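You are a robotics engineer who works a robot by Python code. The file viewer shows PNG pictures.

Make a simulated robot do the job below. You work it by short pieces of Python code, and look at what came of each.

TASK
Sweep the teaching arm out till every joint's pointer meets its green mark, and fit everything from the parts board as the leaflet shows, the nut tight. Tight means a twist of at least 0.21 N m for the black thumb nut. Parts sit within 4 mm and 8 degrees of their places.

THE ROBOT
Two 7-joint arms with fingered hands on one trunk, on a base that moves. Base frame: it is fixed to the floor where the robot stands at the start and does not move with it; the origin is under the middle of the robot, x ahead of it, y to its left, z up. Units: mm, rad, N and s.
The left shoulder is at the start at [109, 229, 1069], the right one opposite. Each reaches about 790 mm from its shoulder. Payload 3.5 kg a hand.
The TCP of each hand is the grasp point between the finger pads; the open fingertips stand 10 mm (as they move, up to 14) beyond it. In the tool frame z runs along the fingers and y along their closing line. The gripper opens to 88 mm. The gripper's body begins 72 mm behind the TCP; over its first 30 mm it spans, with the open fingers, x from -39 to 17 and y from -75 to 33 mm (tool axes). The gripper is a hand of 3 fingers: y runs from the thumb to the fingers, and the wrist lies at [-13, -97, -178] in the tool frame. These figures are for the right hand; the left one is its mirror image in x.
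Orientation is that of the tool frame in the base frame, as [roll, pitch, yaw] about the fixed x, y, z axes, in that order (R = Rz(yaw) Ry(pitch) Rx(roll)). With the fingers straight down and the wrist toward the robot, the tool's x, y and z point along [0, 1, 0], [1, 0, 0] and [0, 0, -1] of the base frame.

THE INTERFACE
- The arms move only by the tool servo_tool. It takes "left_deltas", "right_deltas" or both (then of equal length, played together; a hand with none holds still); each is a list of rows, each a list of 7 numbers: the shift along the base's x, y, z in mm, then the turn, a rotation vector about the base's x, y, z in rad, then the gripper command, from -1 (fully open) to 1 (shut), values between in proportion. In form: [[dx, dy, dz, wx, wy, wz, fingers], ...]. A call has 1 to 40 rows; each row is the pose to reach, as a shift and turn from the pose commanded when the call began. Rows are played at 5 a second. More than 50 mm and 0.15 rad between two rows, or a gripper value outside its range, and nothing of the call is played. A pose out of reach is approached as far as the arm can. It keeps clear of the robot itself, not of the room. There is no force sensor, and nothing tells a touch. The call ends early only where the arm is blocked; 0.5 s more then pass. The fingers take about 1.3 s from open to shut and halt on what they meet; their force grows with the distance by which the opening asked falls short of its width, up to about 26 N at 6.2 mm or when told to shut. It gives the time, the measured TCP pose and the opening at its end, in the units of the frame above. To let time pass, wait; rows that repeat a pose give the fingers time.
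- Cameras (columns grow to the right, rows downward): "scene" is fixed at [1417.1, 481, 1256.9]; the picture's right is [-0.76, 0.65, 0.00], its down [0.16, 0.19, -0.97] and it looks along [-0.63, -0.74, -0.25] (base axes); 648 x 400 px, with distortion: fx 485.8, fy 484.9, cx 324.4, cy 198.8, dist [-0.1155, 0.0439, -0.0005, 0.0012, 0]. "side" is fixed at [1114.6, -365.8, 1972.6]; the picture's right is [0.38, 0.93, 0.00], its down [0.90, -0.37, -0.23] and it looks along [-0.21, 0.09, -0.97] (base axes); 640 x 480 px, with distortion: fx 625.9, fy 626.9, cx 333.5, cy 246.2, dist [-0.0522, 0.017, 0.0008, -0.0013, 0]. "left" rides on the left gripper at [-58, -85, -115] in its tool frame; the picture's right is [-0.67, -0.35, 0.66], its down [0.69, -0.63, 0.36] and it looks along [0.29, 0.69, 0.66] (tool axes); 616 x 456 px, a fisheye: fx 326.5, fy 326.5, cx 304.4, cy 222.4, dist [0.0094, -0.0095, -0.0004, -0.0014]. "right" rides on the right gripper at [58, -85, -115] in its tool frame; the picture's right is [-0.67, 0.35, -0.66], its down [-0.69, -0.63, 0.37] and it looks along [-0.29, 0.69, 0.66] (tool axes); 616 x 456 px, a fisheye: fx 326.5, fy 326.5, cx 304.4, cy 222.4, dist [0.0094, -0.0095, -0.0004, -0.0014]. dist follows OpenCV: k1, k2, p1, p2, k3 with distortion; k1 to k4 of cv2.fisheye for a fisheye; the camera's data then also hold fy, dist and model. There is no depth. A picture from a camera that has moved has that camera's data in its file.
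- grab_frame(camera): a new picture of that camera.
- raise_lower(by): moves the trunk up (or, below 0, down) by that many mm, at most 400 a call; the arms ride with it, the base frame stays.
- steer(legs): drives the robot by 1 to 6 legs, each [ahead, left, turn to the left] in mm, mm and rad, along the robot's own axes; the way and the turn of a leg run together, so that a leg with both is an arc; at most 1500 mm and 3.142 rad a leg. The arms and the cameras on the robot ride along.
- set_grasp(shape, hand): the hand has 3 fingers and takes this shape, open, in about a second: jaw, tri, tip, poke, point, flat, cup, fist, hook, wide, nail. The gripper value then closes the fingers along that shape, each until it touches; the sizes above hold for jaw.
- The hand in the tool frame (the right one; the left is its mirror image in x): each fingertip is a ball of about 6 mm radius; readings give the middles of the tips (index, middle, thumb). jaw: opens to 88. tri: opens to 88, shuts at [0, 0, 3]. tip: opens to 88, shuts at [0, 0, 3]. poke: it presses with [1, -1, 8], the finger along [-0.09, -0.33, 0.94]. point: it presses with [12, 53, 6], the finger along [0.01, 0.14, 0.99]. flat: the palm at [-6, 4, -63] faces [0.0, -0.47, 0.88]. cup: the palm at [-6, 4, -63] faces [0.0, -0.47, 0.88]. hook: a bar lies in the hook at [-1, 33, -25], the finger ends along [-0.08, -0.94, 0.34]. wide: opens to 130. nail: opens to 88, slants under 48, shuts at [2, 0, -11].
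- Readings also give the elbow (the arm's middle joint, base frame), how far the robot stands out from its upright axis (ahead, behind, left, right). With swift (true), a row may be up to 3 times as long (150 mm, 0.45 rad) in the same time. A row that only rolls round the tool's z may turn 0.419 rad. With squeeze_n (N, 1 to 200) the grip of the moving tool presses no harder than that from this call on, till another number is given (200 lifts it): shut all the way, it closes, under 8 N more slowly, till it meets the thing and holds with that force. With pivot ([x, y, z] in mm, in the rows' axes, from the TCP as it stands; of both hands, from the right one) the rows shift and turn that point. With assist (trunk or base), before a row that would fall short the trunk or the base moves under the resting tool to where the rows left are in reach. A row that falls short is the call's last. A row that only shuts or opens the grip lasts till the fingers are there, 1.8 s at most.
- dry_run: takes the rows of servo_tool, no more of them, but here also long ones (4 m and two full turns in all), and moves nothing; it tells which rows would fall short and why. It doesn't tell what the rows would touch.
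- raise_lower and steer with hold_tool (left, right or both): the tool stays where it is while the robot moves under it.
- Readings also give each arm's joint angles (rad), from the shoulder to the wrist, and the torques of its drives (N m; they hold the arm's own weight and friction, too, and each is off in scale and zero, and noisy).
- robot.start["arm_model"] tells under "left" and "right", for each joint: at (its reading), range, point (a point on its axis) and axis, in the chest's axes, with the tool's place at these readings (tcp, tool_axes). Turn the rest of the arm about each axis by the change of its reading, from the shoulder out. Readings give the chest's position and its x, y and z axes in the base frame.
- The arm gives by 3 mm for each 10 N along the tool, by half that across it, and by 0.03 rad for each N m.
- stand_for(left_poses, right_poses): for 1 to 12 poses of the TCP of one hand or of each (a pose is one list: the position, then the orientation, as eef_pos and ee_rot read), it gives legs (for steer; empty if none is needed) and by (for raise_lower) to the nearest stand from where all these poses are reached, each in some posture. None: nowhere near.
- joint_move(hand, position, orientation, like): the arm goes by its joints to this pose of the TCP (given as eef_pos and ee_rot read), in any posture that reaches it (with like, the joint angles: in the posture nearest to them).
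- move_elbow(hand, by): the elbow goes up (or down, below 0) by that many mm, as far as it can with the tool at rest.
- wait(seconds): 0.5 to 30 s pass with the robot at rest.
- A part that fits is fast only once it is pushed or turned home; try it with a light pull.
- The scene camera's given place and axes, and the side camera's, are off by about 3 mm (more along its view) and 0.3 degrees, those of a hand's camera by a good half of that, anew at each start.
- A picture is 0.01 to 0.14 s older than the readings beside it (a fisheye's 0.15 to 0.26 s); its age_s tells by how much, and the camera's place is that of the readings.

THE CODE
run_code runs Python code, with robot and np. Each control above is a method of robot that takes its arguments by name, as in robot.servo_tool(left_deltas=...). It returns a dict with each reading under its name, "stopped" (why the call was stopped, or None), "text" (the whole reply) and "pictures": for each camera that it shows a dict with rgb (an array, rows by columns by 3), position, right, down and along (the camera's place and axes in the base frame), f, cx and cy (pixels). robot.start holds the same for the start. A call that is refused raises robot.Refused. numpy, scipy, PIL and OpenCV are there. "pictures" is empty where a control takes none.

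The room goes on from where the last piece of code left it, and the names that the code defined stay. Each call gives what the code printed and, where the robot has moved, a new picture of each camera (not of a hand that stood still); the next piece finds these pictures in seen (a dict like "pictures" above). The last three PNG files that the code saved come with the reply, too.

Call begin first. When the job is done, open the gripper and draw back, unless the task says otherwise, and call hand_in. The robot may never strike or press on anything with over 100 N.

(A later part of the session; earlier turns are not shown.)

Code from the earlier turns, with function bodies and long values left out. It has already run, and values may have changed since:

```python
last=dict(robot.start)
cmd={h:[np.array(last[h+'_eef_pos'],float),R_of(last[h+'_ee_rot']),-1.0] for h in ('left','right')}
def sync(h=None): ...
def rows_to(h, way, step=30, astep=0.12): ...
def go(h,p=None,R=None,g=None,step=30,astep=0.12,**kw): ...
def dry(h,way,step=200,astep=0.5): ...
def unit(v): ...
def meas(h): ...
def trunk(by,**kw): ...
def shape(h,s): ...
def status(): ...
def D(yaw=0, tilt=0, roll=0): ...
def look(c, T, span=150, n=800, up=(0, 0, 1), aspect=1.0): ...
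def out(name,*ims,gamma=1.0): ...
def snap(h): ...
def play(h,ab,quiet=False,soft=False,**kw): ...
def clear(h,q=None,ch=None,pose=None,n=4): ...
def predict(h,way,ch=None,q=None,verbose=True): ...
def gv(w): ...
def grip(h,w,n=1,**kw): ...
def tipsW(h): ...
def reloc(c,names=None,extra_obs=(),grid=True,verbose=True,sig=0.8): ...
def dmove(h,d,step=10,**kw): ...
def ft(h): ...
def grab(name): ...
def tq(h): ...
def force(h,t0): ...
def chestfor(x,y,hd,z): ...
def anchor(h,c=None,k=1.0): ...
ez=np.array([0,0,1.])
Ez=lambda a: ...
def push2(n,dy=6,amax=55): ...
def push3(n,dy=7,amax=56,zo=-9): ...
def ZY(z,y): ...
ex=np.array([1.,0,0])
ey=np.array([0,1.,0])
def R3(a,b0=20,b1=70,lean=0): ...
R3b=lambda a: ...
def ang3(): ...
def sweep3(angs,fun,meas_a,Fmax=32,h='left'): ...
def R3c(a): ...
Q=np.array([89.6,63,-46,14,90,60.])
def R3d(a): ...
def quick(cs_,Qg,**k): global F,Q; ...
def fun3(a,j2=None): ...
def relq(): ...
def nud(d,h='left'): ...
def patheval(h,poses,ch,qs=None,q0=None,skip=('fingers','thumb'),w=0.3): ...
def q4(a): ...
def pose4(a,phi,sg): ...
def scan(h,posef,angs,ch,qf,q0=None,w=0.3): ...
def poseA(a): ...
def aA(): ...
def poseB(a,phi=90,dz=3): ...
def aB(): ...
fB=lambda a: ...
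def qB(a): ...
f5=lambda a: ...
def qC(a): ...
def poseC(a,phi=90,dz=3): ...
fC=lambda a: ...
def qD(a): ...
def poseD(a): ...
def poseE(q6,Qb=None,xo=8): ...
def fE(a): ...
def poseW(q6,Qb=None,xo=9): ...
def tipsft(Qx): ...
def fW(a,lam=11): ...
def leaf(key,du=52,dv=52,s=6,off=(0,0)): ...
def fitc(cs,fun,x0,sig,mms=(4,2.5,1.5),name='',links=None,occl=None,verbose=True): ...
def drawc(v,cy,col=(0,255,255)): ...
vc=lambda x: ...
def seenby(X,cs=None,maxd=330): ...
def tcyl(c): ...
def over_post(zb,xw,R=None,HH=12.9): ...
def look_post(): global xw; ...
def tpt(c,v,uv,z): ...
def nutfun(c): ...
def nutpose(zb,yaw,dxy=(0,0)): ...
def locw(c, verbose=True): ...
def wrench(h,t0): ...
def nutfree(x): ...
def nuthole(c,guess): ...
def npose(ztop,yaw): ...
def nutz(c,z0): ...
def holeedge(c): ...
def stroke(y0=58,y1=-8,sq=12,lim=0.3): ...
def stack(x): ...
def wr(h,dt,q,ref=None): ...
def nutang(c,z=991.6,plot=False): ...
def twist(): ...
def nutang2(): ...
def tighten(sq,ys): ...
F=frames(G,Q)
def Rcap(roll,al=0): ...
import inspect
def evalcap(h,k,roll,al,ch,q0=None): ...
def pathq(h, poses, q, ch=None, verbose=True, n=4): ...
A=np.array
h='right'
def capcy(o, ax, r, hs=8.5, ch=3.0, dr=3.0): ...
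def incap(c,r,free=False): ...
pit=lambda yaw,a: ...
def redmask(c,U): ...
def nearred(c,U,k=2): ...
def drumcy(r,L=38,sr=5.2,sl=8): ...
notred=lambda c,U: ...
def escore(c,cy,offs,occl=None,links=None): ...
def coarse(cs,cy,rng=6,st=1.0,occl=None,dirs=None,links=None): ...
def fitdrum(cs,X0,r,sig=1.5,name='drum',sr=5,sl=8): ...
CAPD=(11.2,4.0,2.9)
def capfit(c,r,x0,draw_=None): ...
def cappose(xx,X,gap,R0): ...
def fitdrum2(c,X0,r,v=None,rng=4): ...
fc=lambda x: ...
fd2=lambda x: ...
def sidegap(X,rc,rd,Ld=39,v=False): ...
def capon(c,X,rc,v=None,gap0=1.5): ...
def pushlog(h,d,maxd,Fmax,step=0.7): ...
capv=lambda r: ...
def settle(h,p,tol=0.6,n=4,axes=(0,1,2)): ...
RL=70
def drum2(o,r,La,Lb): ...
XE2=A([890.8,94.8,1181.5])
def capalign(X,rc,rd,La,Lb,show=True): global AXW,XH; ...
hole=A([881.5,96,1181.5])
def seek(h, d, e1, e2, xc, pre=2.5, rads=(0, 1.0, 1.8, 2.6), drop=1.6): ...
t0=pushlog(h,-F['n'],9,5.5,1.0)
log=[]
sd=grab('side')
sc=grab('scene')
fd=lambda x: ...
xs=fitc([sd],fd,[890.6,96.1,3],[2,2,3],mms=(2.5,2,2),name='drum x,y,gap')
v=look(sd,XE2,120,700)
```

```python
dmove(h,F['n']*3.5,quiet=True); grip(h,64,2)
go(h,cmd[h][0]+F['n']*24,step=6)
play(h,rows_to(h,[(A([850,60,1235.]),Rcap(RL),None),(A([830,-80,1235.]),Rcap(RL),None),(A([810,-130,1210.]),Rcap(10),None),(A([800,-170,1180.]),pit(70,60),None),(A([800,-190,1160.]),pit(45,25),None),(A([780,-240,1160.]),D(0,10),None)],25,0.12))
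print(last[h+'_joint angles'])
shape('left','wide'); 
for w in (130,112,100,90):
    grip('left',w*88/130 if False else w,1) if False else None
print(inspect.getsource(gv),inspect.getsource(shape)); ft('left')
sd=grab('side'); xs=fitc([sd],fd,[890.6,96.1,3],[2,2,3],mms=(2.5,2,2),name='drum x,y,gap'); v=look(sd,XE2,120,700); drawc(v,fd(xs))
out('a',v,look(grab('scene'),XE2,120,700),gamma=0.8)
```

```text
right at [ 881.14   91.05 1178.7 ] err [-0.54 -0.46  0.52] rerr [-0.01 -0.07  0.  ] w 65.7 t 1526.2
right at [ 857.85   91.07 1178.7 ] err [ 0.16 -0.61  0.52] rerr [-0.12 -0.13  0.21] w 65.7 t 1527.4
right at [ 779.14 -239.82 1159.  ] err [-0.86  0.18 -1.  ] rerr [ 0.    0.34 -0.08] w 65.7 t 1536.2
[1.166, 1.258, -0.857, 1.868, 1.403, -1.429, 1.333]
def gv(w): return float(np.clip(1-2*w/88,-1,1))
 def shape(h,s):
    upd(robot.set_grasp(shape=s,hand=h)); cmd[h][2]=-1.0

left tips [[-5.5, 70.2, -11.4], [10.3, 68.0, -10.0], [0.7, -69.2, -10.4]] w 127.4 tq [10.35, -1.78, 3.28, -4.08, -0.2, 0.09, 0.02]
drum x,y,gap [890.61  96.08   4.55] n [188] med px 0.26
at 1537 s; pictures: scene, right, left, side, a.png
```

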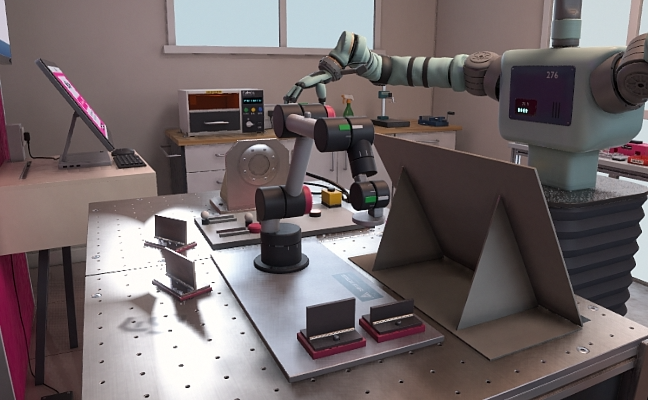

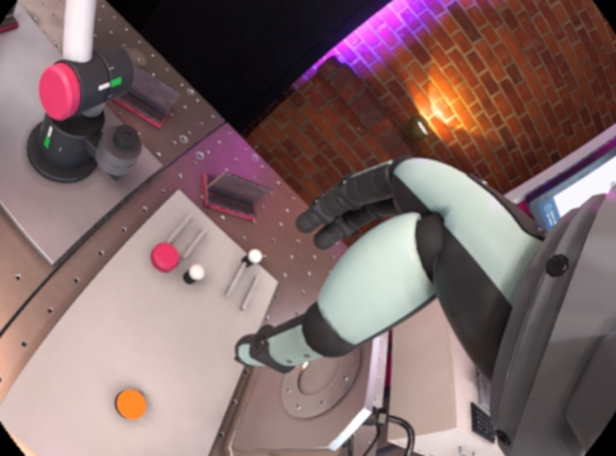

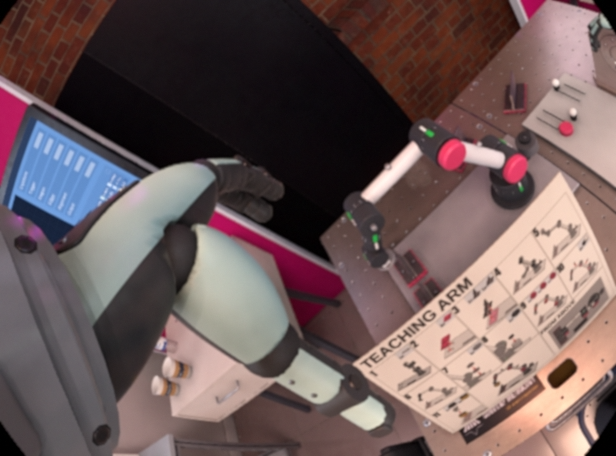

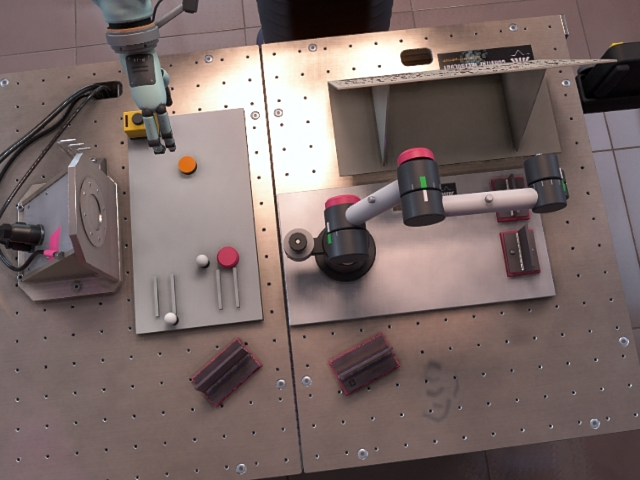

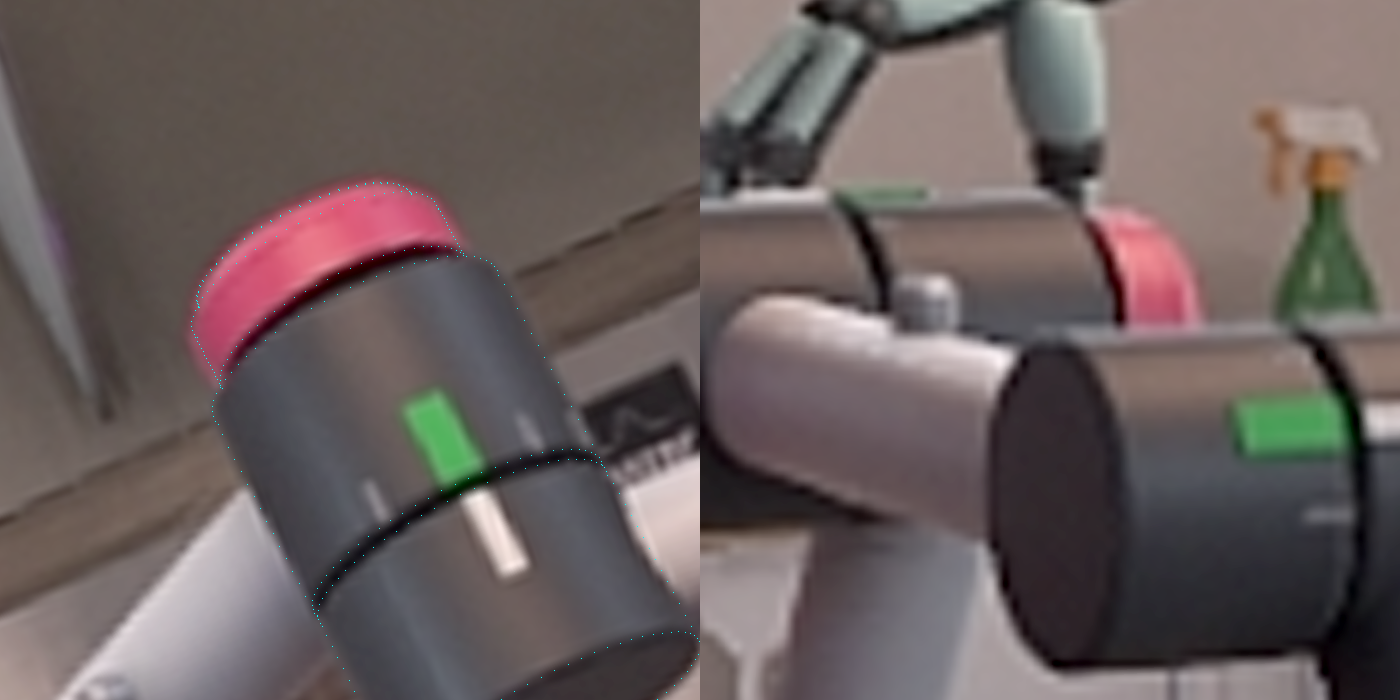

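```python
h='left'
gw=lambda w:float(1-2*w/130)
def gripw(h,w,n=1,**kw):
    p,R,_=cmd[h]; return play(h,[(p,R,gw(w))]*n,quiet=True,**kw)
for w in (90,112):
    gripw(h,w,2,squeeze_n=18); ft(h)
sync(h); cmd[h][2]=gw(112)
XC=F['E']+F['n']*((39.8+17.5-34.7)/2); print(XC)
way=[(A([780,200,1380.]),D(0,5),None),(XC+ez*75,D(0),None)]
predict(h,way+[(XC,D(0),None)]); dry(h,way+[(XC,D(0),None)])
```

```text
left tips [[-5.3, 47.7, 3.6], [9.3, 50.1, 2.7], [0.1, -52.0, 1.5]] w 87.6 tq [9.95, -1.53, 3.51, -3.79, -0.18, 0.15, 0.08]
left tips [[-4.2, 62.5, -5.3], [9.1, 62.6, -3.8], [0.8, -62.1, -5.5]] w 113.1 tq [10.75, -2.09, 3.35, -4.32, -0.17, 0.17, 0.04]
[ 920.34   95.38 1182.03]
pred left err 98.9 margin 0.0 q [ 1.79  0.28 -1.34  0.39  1.76 -1.32  0.9 ] elbow [ 558.2   211.69 1321.64] [(0, 'fingers', 'tarm'), (21, 'palm', 'tarm'), (25, 'thumb', 'tarm'), (57, 'wrist', 'tarm')]
left hand would fall short: row 3 (row 3: the arm is stretched; short by 15.0 mm and 0.0 rad; another posture of the arm reaches the last pose; with assist the robot looks for a place from which the rows are in reach)
left fingertips at the last pose, as now bent (base frame): [[970.0, -182.0, 1188.0], [973.0, -169.0, 1186.0], [852.0, -143.0, 1188.0]]
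at 1544 s; pictures: scene, left, side
```

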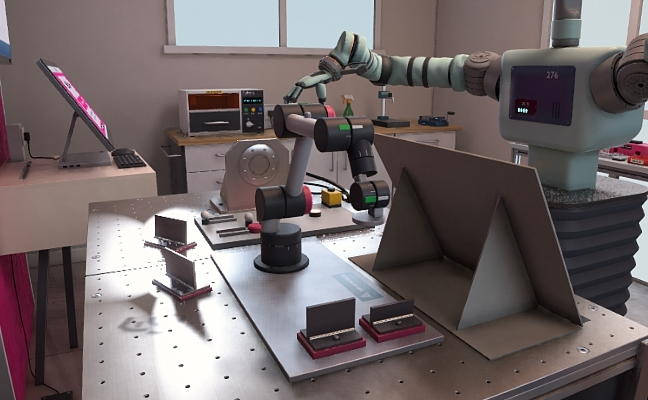

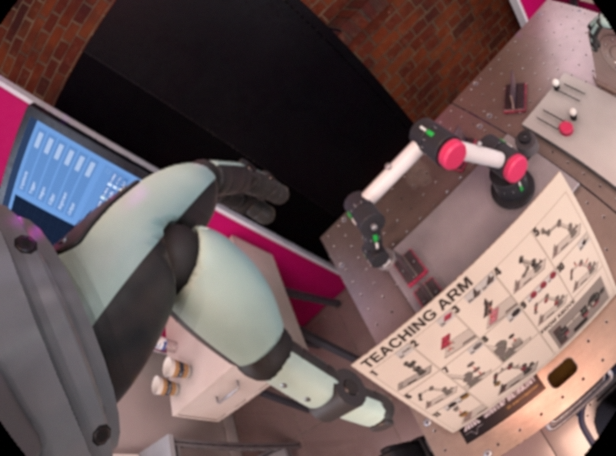

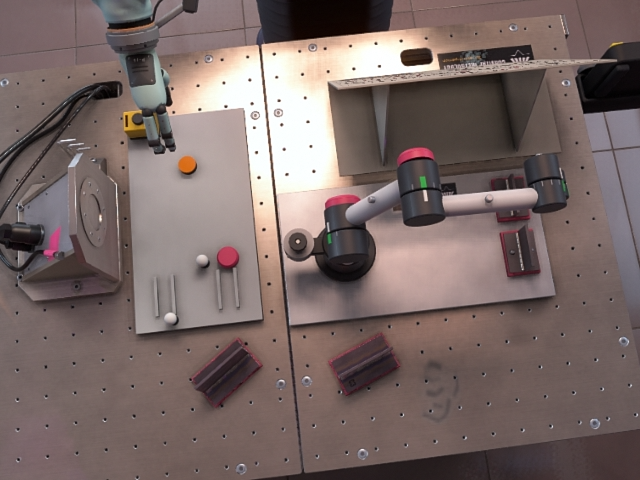

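```python
for z in (1250,1190,1130):
    ch=chestfor(220,32,0,z)
    for roll in (-25,-40):
        R=D(0,0,roll); print(z,roll,patheval(h,[(XC-R[:,2]*55,R),(XC,R)],ch,q0=last[h+'_joint angles']))
XCW=F['W']+F['n']*((34.7+17.5-34)/2)
for y in (32,180):
  for z in (1250,1190):
    ch=chestfor(220,y,0,z)
    for roll in (0,-25,-40):
        R=D(0,0,roll); print('wrist',y,z,roll,patheval(h,[(XCW-R[:,2]*50,R),(XCW,R)],ch,q0=last[h+'_joint angles'])[:3])
```

```text
1250 -25 (np.float64(0.0), np.float64(0.61), [(21, 'palm', 'tarm'), (57, 'wrist', 'tarm')], array([ 1.7,  0.5, -1. ,  0.6,  1.8, -1.3,  0.9]), array([ 1.6,  0.5, -1. ,  0.7,  1.7, -1.2,  1. ]))
1250 -40 (np.float64(0.0), np.float64(0.73), [(18, 'palm', 'tarm'), (57, 'wrist', 'tarm')], array([ 1.5,  0.6, -0.9,  0.8,  1.9, -1.1,  0.9]), array([ 1.5,  0.6, -0.9,  0.8,  1.8, -1. ,  0.9]))
1190 -25 (np.float64(0.0), np.float64(0.63), [(21, 'palm', 'tarm'), (57, 'wrist', 'tarm')], array([ 1.8,  0.6, -1. ,  0.7,  1.9, -1.4,  1. ]), array([ 1.7,  0.6, -1. ,  0.8,  1.8, -1.3,  1.1]))
1190 -40 (np.float64(0.0), np.float64(0.79), [(18, 'palm', 'tarm'), (57, 'wrist', 'tarm')], array([ 1.7,  0.7, -0.9,  0.8,  1.9, -1.3,  1. ]), array([ 1.6,  0.7, -0.9,  0.9,  1.8, -1.2,  1.1]))
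1130 -25 (np.float64(0.0), np.float64(0.58), [(21, 'palm', 'tarm'), (57, 'wrist', 'tarm')], array([ 2. ,  0.6, -0.9,  0.6,  1.9, -1.6,  1.1]), array([ 1.9,  0.6, -0.9,  0.8,  1.8, -1.5,  1.2]))
1130 -40 (np.float64(0.0), np.float64(0.79), [(18, 'palm', 'tarm'), (57, 'wrist', 'tarm')], array([ 1.8,  0.7, -0.8,  0.8,  2. , -1.4,  1.1]), array([ 1.8,  0.7, -0.8,  0.9,  1.9, -1.3,  1.2]))
wrist 32 1250 0 (np.float64(0.0), np.float64(0.55), [(26, 'palm', 'tarm'), (63, 'wrist', 'tarm')])
wrist 32 1250 -25 (np.float64(0.0), np.float64(0.46), [(26, 'palm', 'tarm'), (63, 'wrist', 'tarm')])
wrist 32 1250 -40 (np.float64(0.0), np.float64(0.3), [(26, 'palm', 'tarm'), (63, 'wrist', 'tarm')])
wrist 32 1190 0 (np.float64(0.0), np.float64(0.54), [(26, 'palm', 'tarm'), (63, 'wrist', 'tarm')])
wrist 32 1190 -25 (np.float64(0.0), np.float64(0.51), [(26, 'palm', 'tarm'), (63, 'wrist', 'tarm')])
wrist 32 1190 -40 (np.float64(0.0), np.float64(0.47), [(26, 'palm', 'tarm'), (63, 'wrist', 'tarm')])
wrist 180 1250 0 (np.float64(20.2), np.float64(0.41), [(26, 'palm', 'tarm'), (63, 'wrist', 'tarm')])
wrist 180 1250 -25 (np.float64(0.0), np.float64(0.61), [(26, 'palm', 'tarm'), (63, 'wrist', 'tarm')])
wrist 180 1250 -40 (np.float64(0.0), np.float64(0.71), [(26, 'palm', 'tarm'), (63, 'wrist', 'tarm')])
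wrist 180 1190 0 (np.float64(20.3), np.float64(0.52), [(26, 'palm', 'tarm'), (63, 'wrist', 'tarm')])
wrist 180 1190 -25 (np.float64(0.0), np.float64(0.65), [(26, 'palm', 'tarm'), (63, 'wrist', 'tarm')])
wrist 180 1190 -40 (np.float64(0.0), np.float64(0.78), [(26, 'palm', 'tarm'), (63, 'wrist', 'tarm')])
at 1544 s; pictures: none, as the robot has not moved
```

```python
RS=D(0,0,-30)
way=[(A([780,200,1360.]),D(0,5,-15),None),(XC-RS[:,2]*55,RS,None)]
dry(h,way+[(XC,RS,None)])
play(h,rows_to(h,way,25,0.1)); print(clear(h))
c=snap(h); anchor(h,c)
f=lambda x:drum2(A(x[:3]),27.6,39.8,34.7)+capcy(A(x[:3])+F['n']*x[3],-F['n'],23.7,*CAPD)
o=coarse([c],f([*XE2,3]),6,0.75); x=fitc([c],f,[*(XE2+o),3],[1.5,1.5,1.5,2],mms=(2,1.5,1),name='drum, gap')
v=look(c,XC,150,900); drawc(v,f(x))
out('a',v,look(grab('side'),XC+ez*20,200,900),gamma=0.8); print(tipsW(h))
```

```text
every row is in reach
left fingertips at the last pose, as now bent (base frame): [[971.0, -179.0, 1189.0], [974.0, -168.0, 1181.0], [853.0, -140.0, 1187.0]]
left at [ 921.15  122.92 1229.1 ] err [ 0.81  0.04 -0.56] rerr [ 0.26  0.13 -0.16] w 113.1 t 1548.1
[(17, 'fingers', 'tarm'), (37, 'thumb', 'tarm'), (75, 'palm', 'tarm'), (108, 'wrist', 'tarm')]
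drum, gap [ 890.08   96.1  1183.12    3.63] n [162] med px 0.31
[[ 983.66  121.73 1235.64]
 [ 983.77  132.54 1227.74]
 [ 859.07  126.52 1233.62]]
at 1549 s; pictures: scene, left, side, a.png
```

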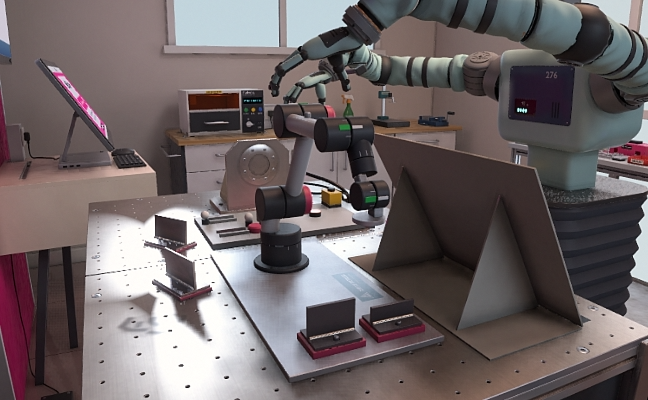

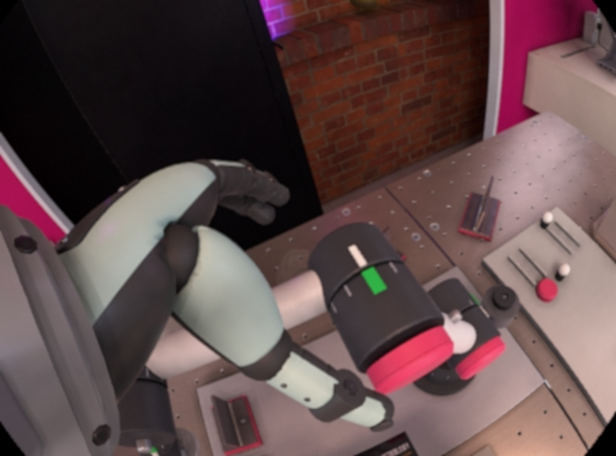

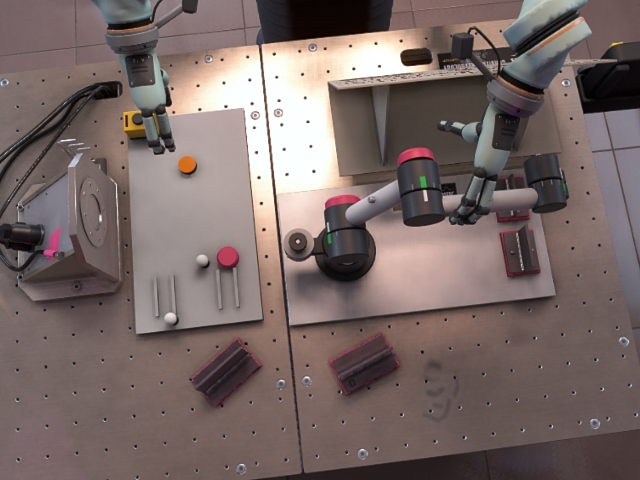

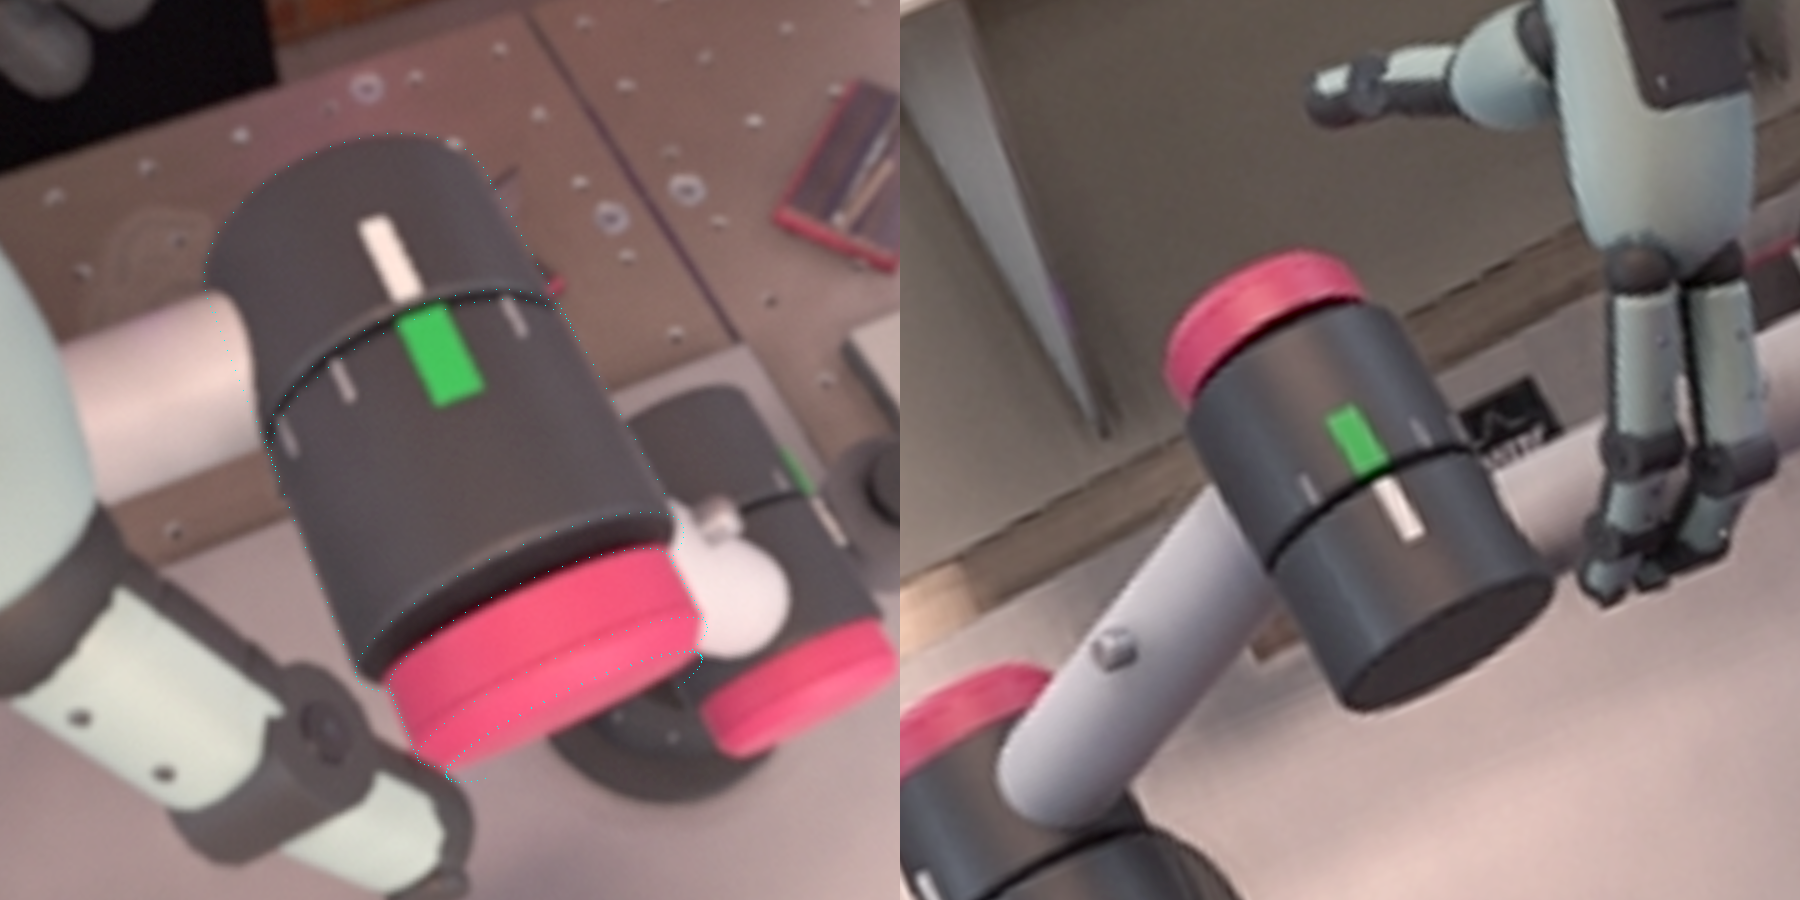

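```python
XC2=A([919.6,96.2,1183.0])-RS[:,2]*1.5
go(h,XC2-RS[:,2]*25-ex*1.5,RS,step=10); go(h,XC2-ex*1,RS,step=6); print(clear(h))
t0=tq(h)
gripw(h,97,2,squeeze_n=20); ft(h); print(force(h,t0))
c1=snap(h)
gripw(h,70,3,squeeze_n=20); ft(h); print(force(h,t0))
c2=snap(h); vs=[]
for cc in (c1,c2):
    x=fitc([cc],f,[890.1,96.1,1183.1,2],[1,1,1,3],mms=(2.5,1.5,1),name='drum, gap'); v=look(cc,XE2,110,620); drawc(v,f(x)); vs.append(v)
sd=grab('side'); xs=fitc([sd],fd,[890.6,96.1,3],[2,2,3],mms=(2.5,2,2),name='drum x,y,gap'); vs.append(look(sd,XC,150,620))
out('a',*vs,gamma=0.8)
```

```text
left at [ 917.7   110.19 1205.4 ] err [-0.4   0.74 -0.55] rerr [-0.19  0.08 -0.3 ] w 113.1 t 1550.1
left at [ 917.3    96.25 1184.6 ] err [-1.3 -0.7  0.3] rerr [-0.19  0.08 -0.3 ] w 113.1 t 1551.5
[(-3, 'fingers', 'tarm'), (27, 'palm', 'tarm'), (30, 'thumb', 'tarm'), (65, 'wrist', 'tarm')]
left tips [[-4.6, 54.7, -1.8], [8.4, 53.1, 2.2], [-0.3, -48.1, 1.0]] w 97.8 tq [19.73, 4.19, 3.26, 1.92, 0.3, 0.02, -0.03]
[-3.49 -1.17 -2.98]
left tips [[-5.6, 55.0, -0.6], [8.9, 52.3, 2.1], [-1.1, -47.7, 1.3]] w 84.7 tq [17.21, 2.14, 2.52, 2.36, 0.35, -0.27, -0.09]
[-2.53 -3.36 -7.33]
drum, gap [ 888.08   95.7  1184.06   -0.98] n [127] med px 0.33
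drum, gap [ 885.47   96.21 1186.67   -2.39] n [132] med px 0.39
drum x,y,gap [890.42  96.05   1.35] n [174] med px 0.24
at 1563 s; pictures: scene, left, side, a.png
```

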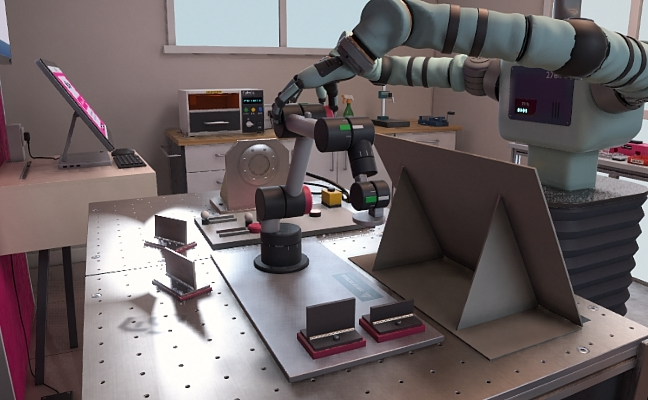

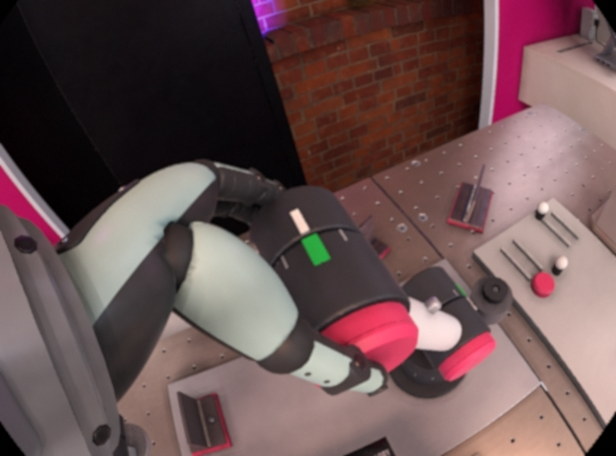

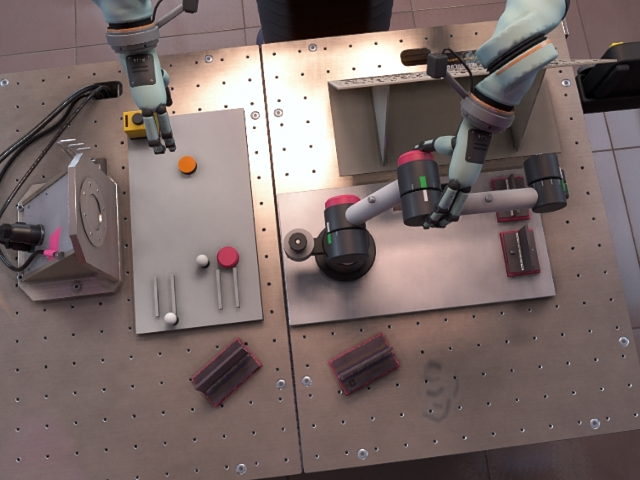

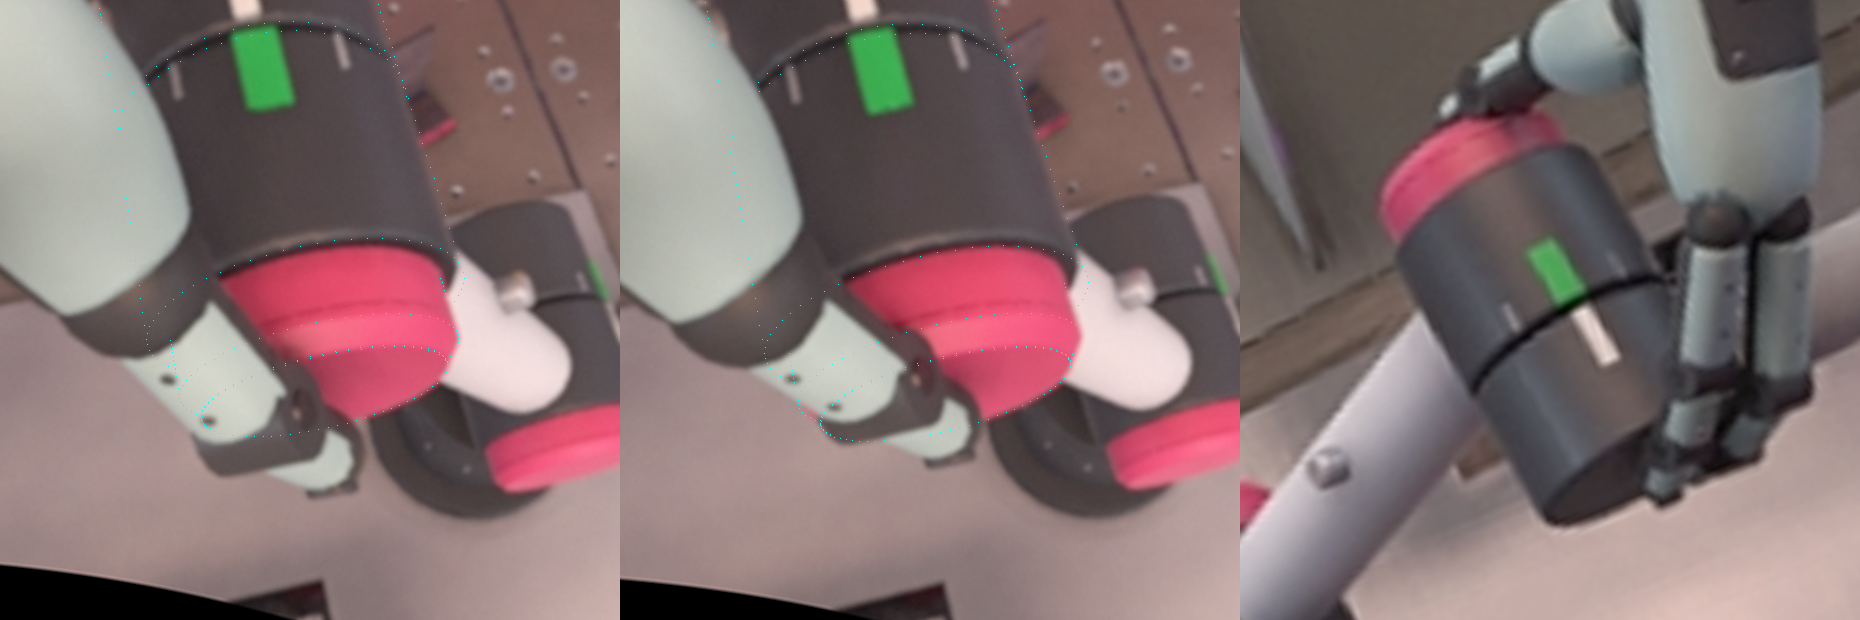

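```python
gripw(h,114,3)
go(h,XC2-RS[:,2]*60,RS,step=10)
c=snap(h); x=fitc([c],f,[890.1,96.1,1183.1,1],[1,1,1,3],mms=(2.5,1.5,1),name='drum, gap'); v=look(c,XC,150,800); drawc(v,f(x))
go(h,A([760,230,1380.]),D(0,5,-10),step=25)
sd=grab('side'); xs=fitc([sd],fd,[890.6,96.1,3],[2,2,3],mms=(2.5,2,2),name='drum x,y,gap')
out('a',v,look(sd,XC,150,800),gamma=0.8)
quick([sd,grab('scene')],Q.copy()); print(relq())
```

```text
left at [ 919.02  127.83 1238.5 ] err [-0.58  0.88  2.24] rerr [-0.37 -0.08 -0.15] w 116.2 t 1568.5
drum, gap [ 888.46   96.42 1184.26   -0.26] n [165] med px 0.27
left at [ 757.95  230.86 1380.1 ] err [-2.05  0.86  0.1 ] rerr [-0.35 -0.16 -0.09] w 116.2 t 1572.1
drum x,y,gap [890.52  96.14   1.61] n [184] med px 0.25
Q [ 89.79  59.47  -1.47 -61.88  -1.1  -28.05] n [457, 687] med res px 0.36
[ 89.8  59.5 -60.9 -60.4  -1.1 -28. ]
at 1572 s; pictures: scene, left, side, a.png
```

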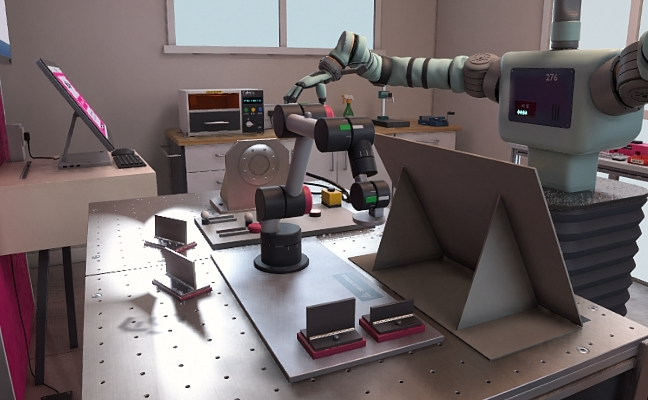

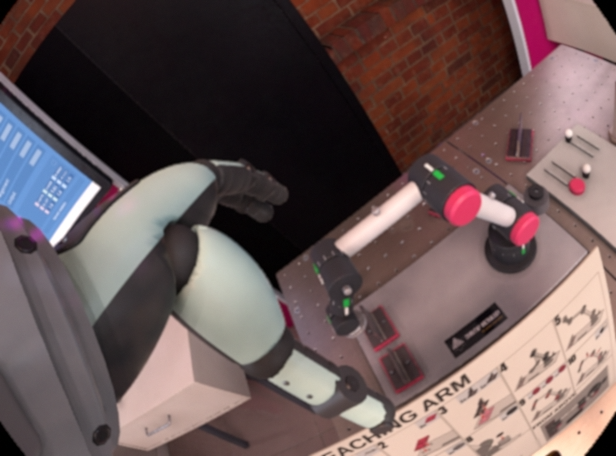

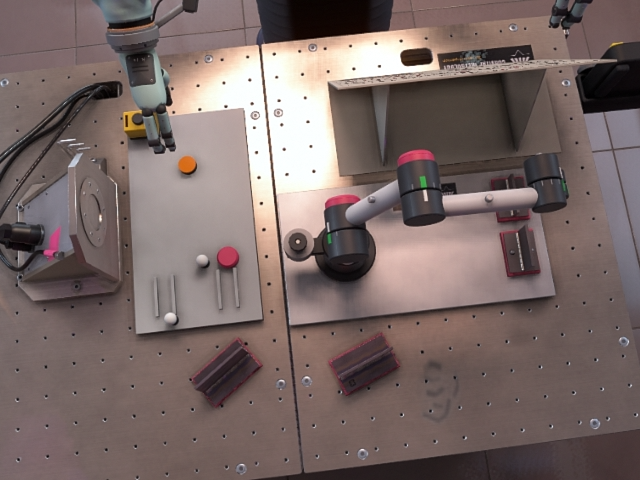

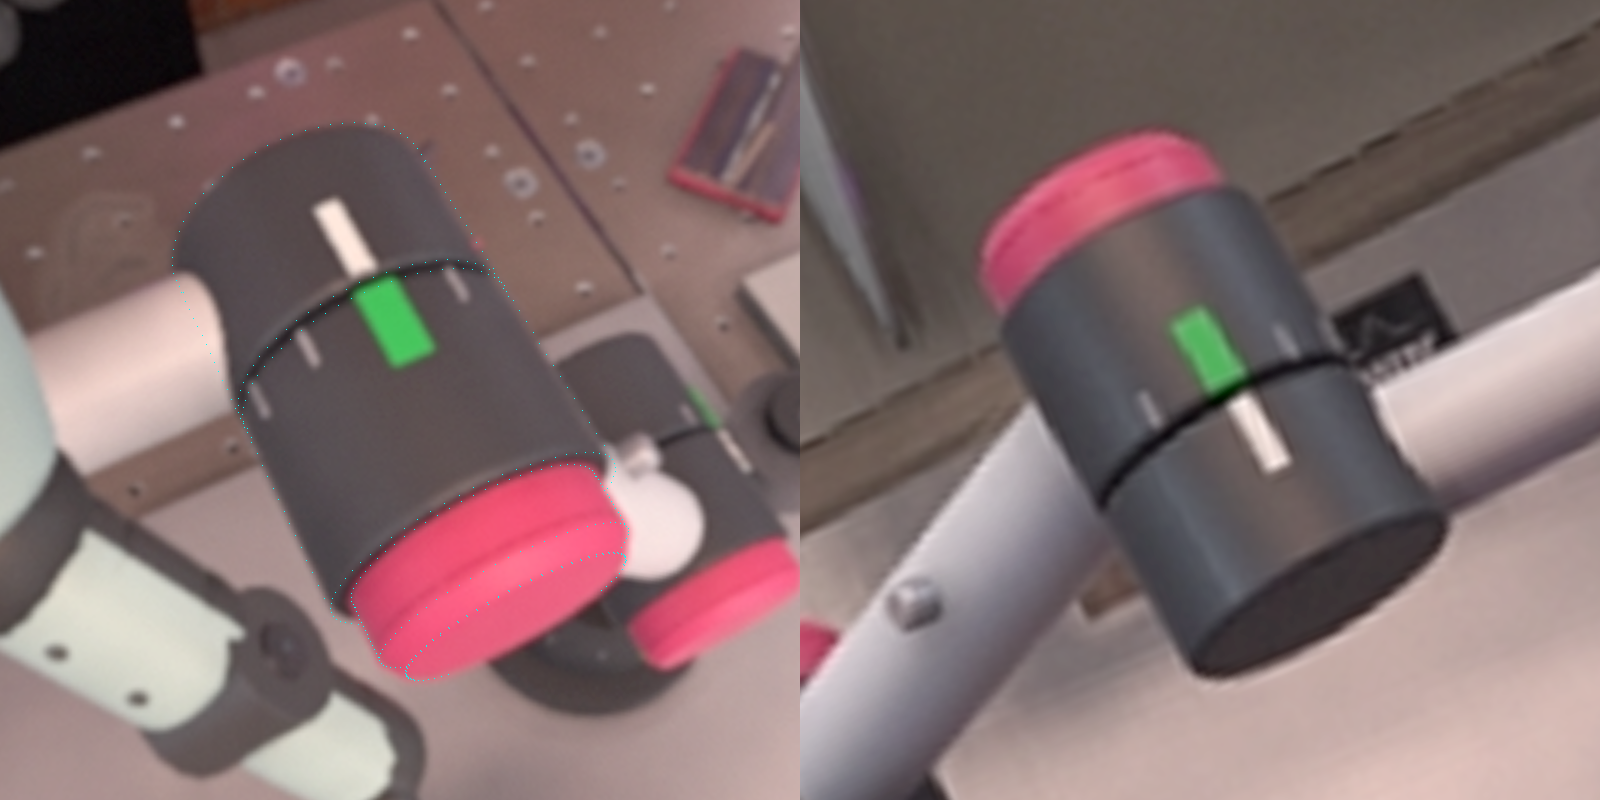

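```python
go('left',A([640,245,1420.]),D(0,5)); shape('left','jaw'); grip('left',50,1)
h='right'; trunk(-145); status()
PS=A([920.6,-207.0,911.5])
way=[(A([860,-230,1010.]),D(0),gv(0)),(PS+ez*50,D(0),None)]
predict(h,way); play(h,rows_to(h,way,20,0.1),squeeze_n=12)
c=reloc(snap(h),names=[]); anchor(h,c)
v=look(c,PS,130,800)
fS=lambda x:capcy(A([x[0],x[1],896.0]),-ez,x[2],*CAPD)
xs_=fitc([c],fS,[*PS[:2],18.4],[3,3,1],mms=(3,2,1.2),name='capS',occl=nearred); drawc(v,fS(xs_))
out('a',v); ft(h)
```

```text
left at [ 636.79  247.42 1420.7 ] err [-3.21  2.42  0.7 ] rerr [-0.46 -0.25  0.03] w 116.2 t 1573.5
left at [ 638.6   247.62 1419.7 ] err [-1.4   2.62 -0.3 ] rerr [-0.34  0.1  -0.14] w 49.7 t 1575.7
chest [ 250.97   31.11 1105.3 ] [-183.0, 272.0]
left [ 636.44  244.62 1276.8 ] w 49.3 jaw elbow [ 420.19  484.16 1299.  ] q [2.463, 1.489, -1.257, 1.927, 2.487, -2.093, 1.731]
right [ 777.12 -241.85 1017.9 ] w 65.7 jaw elbow [ 461.93 -465.19 1122.3 ] q [1.211, 1.408, -0.73, 2.059, 1.47, -1.506, 1.433]
base [219.93  32.05  -0.04] chest [ 250.97   31.11 1105.3 ] [-183.0, 272.0]
pred right err 0.0 margin 0.62 q [ 1.42  0.88 -0.86  1.21  1.44 -1.47  1.02] elbow [ 572.52 -348.29 1084.8 ] [(63, 'fingers', 'table'), (69, 'thumb', 'table'), (83, 'fore', 'fixture'), (95, 'fingers', 'tarm')]
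right at [ 923.38 -205.93  959.6 ] err [ 2.78  1.07 -1.9 ] rerr [ 0.06 -0.26  0.15] w 0.3 t 1580.5
reloc n 4 [-0.22 -0.07  0.32] [ 0.   -0.   -0.03] rms 0.1513798136023836 tcp [ 922.62 -206.16  959.16] tcp-cmd [ 2.02  0.84 -2.34]
capS [ 920.95 -207.16   18.8 ] n [109] med px 0.15
right tips [[6.8, 4.2, 3.0], [-8.7, 2.7, 3.8], [0.9, -9.9, 2.9]] w 0.3 tq [14.67, 6.11, 5.62, 1.22, -0.18, 0.2, -0.03]
at 1581 s; pictures: scene, right, left, side, a.png
```

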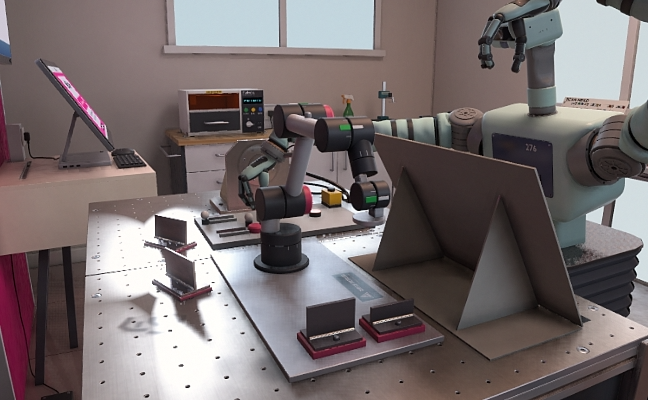

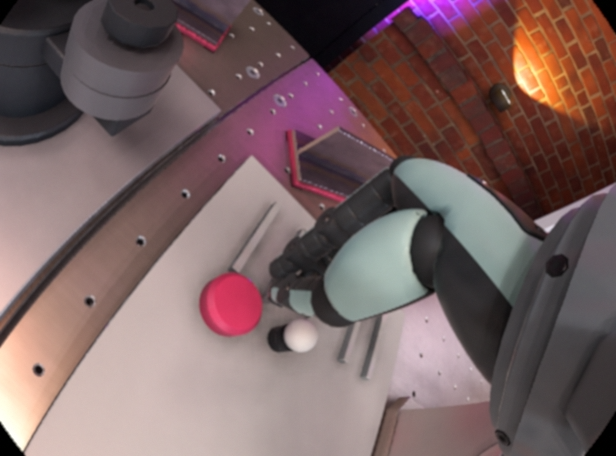

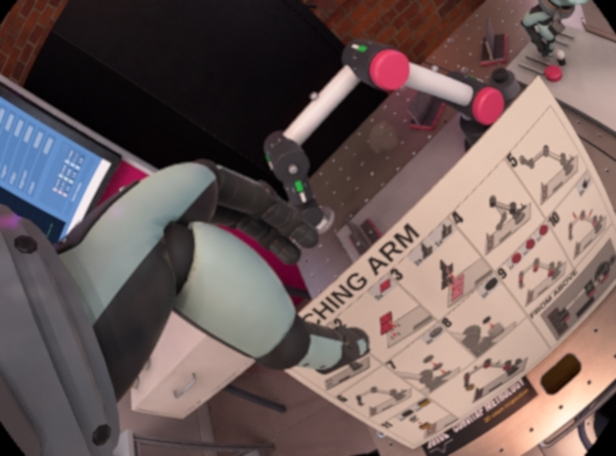

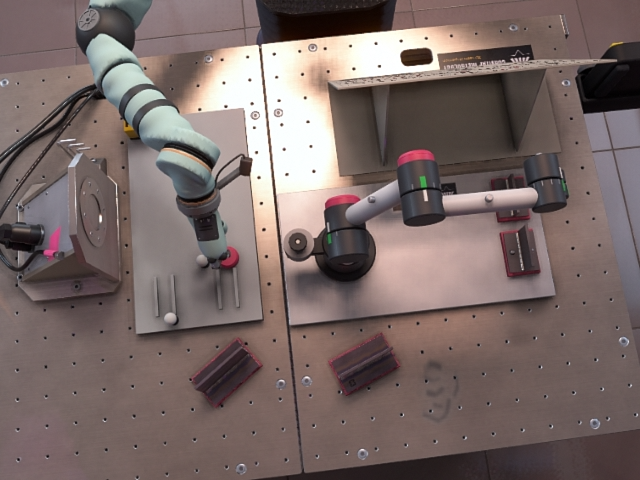

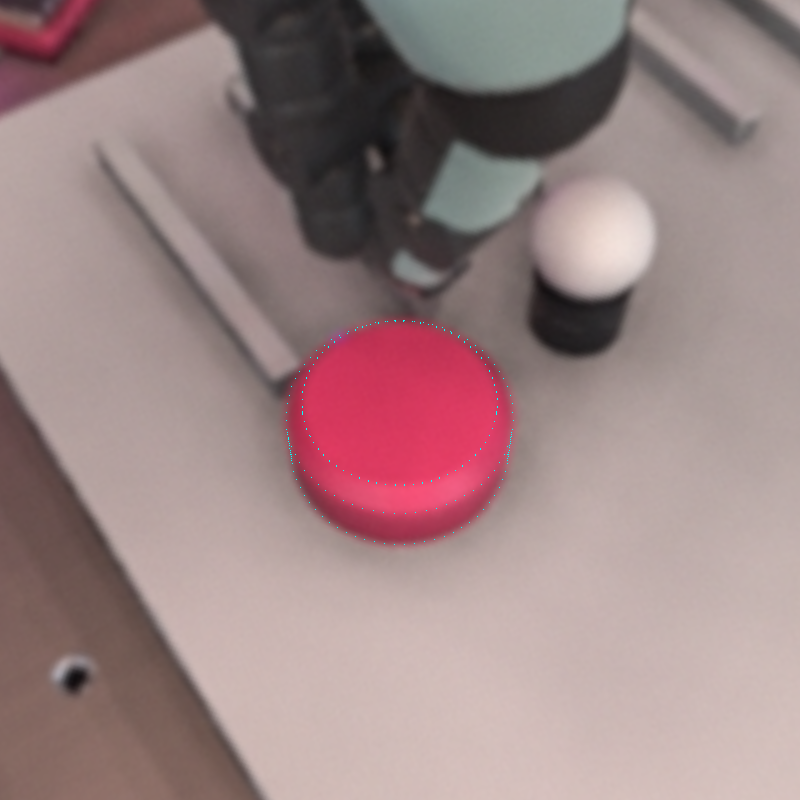

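```python
go(h,A([924,-206,925.]),D(0),step=10)
t0=pushlog(h,-ez,8,4.5,1.0)
dmove(h,[-45,3,0],step=4); print(force(h,t0))
dmove(h,[0,0,22],step=8); grip(h,52,1)
c=snap(h); v=look(c,[876,-204,905],130,800)
o=coarse([c],fS([876,-204,18.8]),20,1.5,dirs=[ex,ey])
xs_=fitc([c],fS,[876+o[0],-204+o[1],18.8],[3,3,.3],mms=(3,2,1.2),name='capS',occl=nearred); drawc(v,fS(xs_)); out('a',v)
```

```text
right at [ 924.41 -206.26  925.2 ] err [ 0.41 -0.26  0.2 ] rerr [ 0.11 -0.26  0.15] w 0.3 t 1582.3
[(1.0, 0.1, 0.5), (2.0, 0.8, 4.0), (3.0, 0.3, 4.4), (4.0, 1.0, 4.8), (5.0, 4.5, 4.9)] at [ 924.67 -205.36  920.3 ]
right at [ 879.26 -203.63  919.  ] err [ 0.26 -0.63 -1.  ] rerr [-0.06 -0.32  0.09] w 0.3 t 1587.5
[-0.07 -0.78 -1.15]
right at [ 879.22 -203.12  941.5 ] err [ 0.22 -0.12 -0.5 ] rerr [ 0.   -0.21  0.15] w 0.3 t 1588.5
right at [ 879.22 -203.12  941.  ] err [ 0.22 -0.12 -1.  ] rerr [ 0.   -0.21  0.15] w 50.4 t 1589.7
capS [ 889.18 -227.88   18.8 ] n [28] med px 0.14
at 1590 s; pictures: scene, right, side, a.png
```

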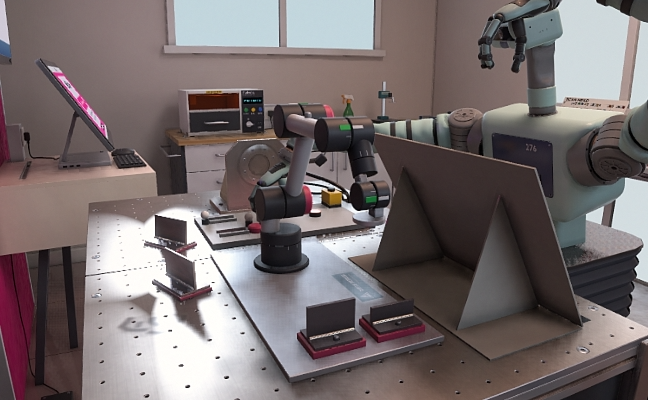

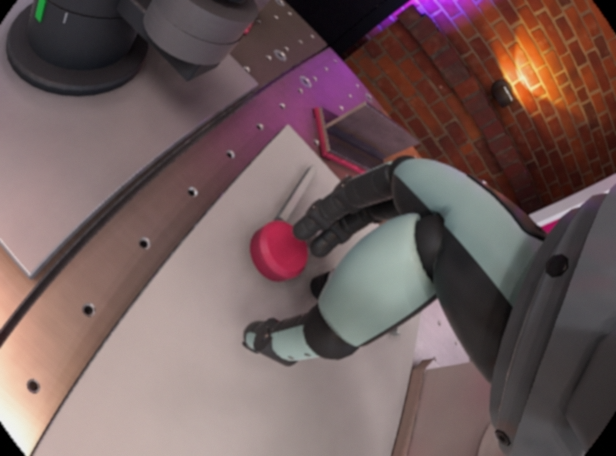

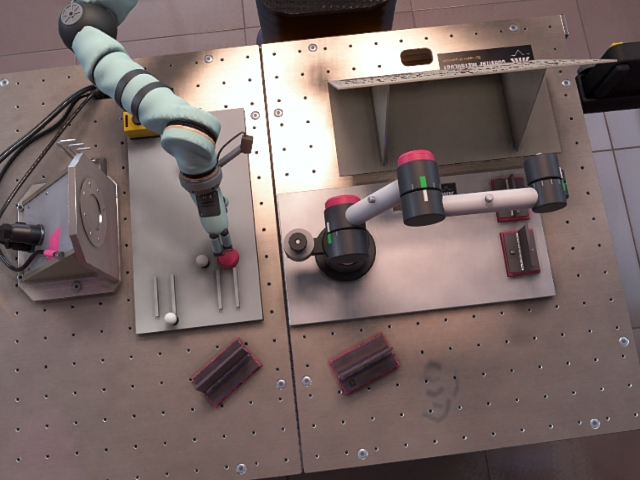

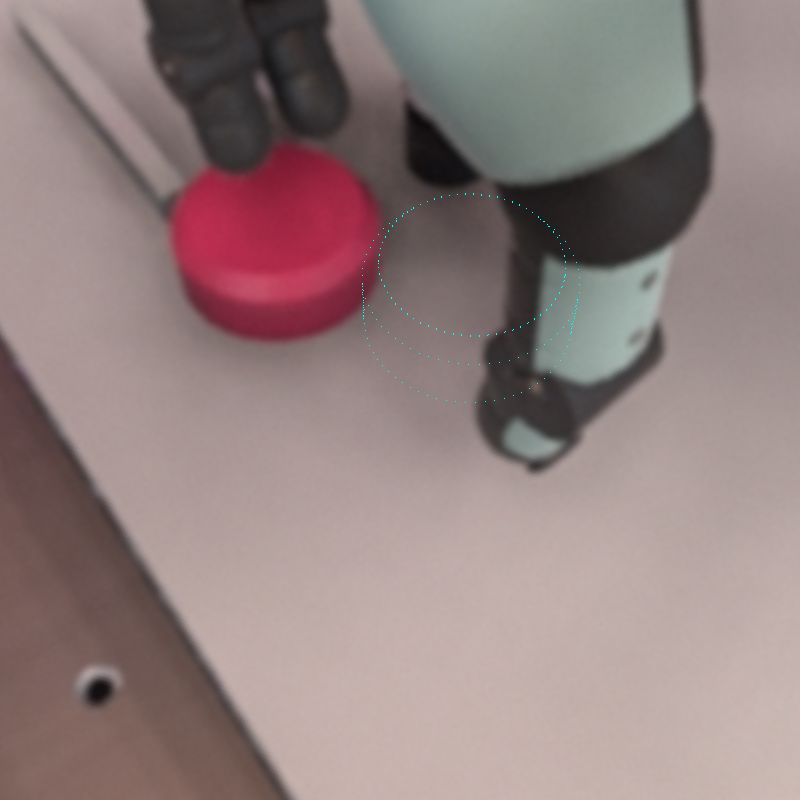

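```python
xs_=fitc([c],fS,[921,-207.2,18.8],[3,3,.3],mms=(3,2,1.2),name='capS',occl=nearred)
go(h,A([xs_[0]+0.5,xs_[1]+1.0,935.]),D(0),step=12); go(h,A([xs_[0]+0.5,xs_[1]+1.0,916.]),step=6)
t0=pushlog(h,-ez,8,3.5,1.0)
c=snap(h); ft(h); out('a',look(c,PS,110,800))
```

```text
capS [ 919.4  -206.6    18.72] n [99] med px 0.13
right at [ 919.64 -206.69  935.4 ] err [-0.26 -1.09  0.4 ] rerr [-0.34  0.15  0.2 ] w 50.5 t 1591.5
right at [ 920.4  -205.33  916.5 ] err [0.49 0.27 0.5 ] rerr [-0.29  0.26  0.09] w 50.5 t 1592.8
[(1.0, 0.2, 0.9), (2.0, 0.9, 2.8), (3.0, 1.6, 4.3), (4.0, 3.7, 4.7)] at [ 919.86 -204.54  911.8 ]
right tips [[5.1, 31.9, 3.2], [-8.8, 32.0, 4.1], [0.0, -32.7, 2.0]] w 50.8 tq [12.97, 4.79, 4.58, 1.25, 0.05, 0.04, -0.11]
at 1596 s; pictures: scene, right, side, a.png
```

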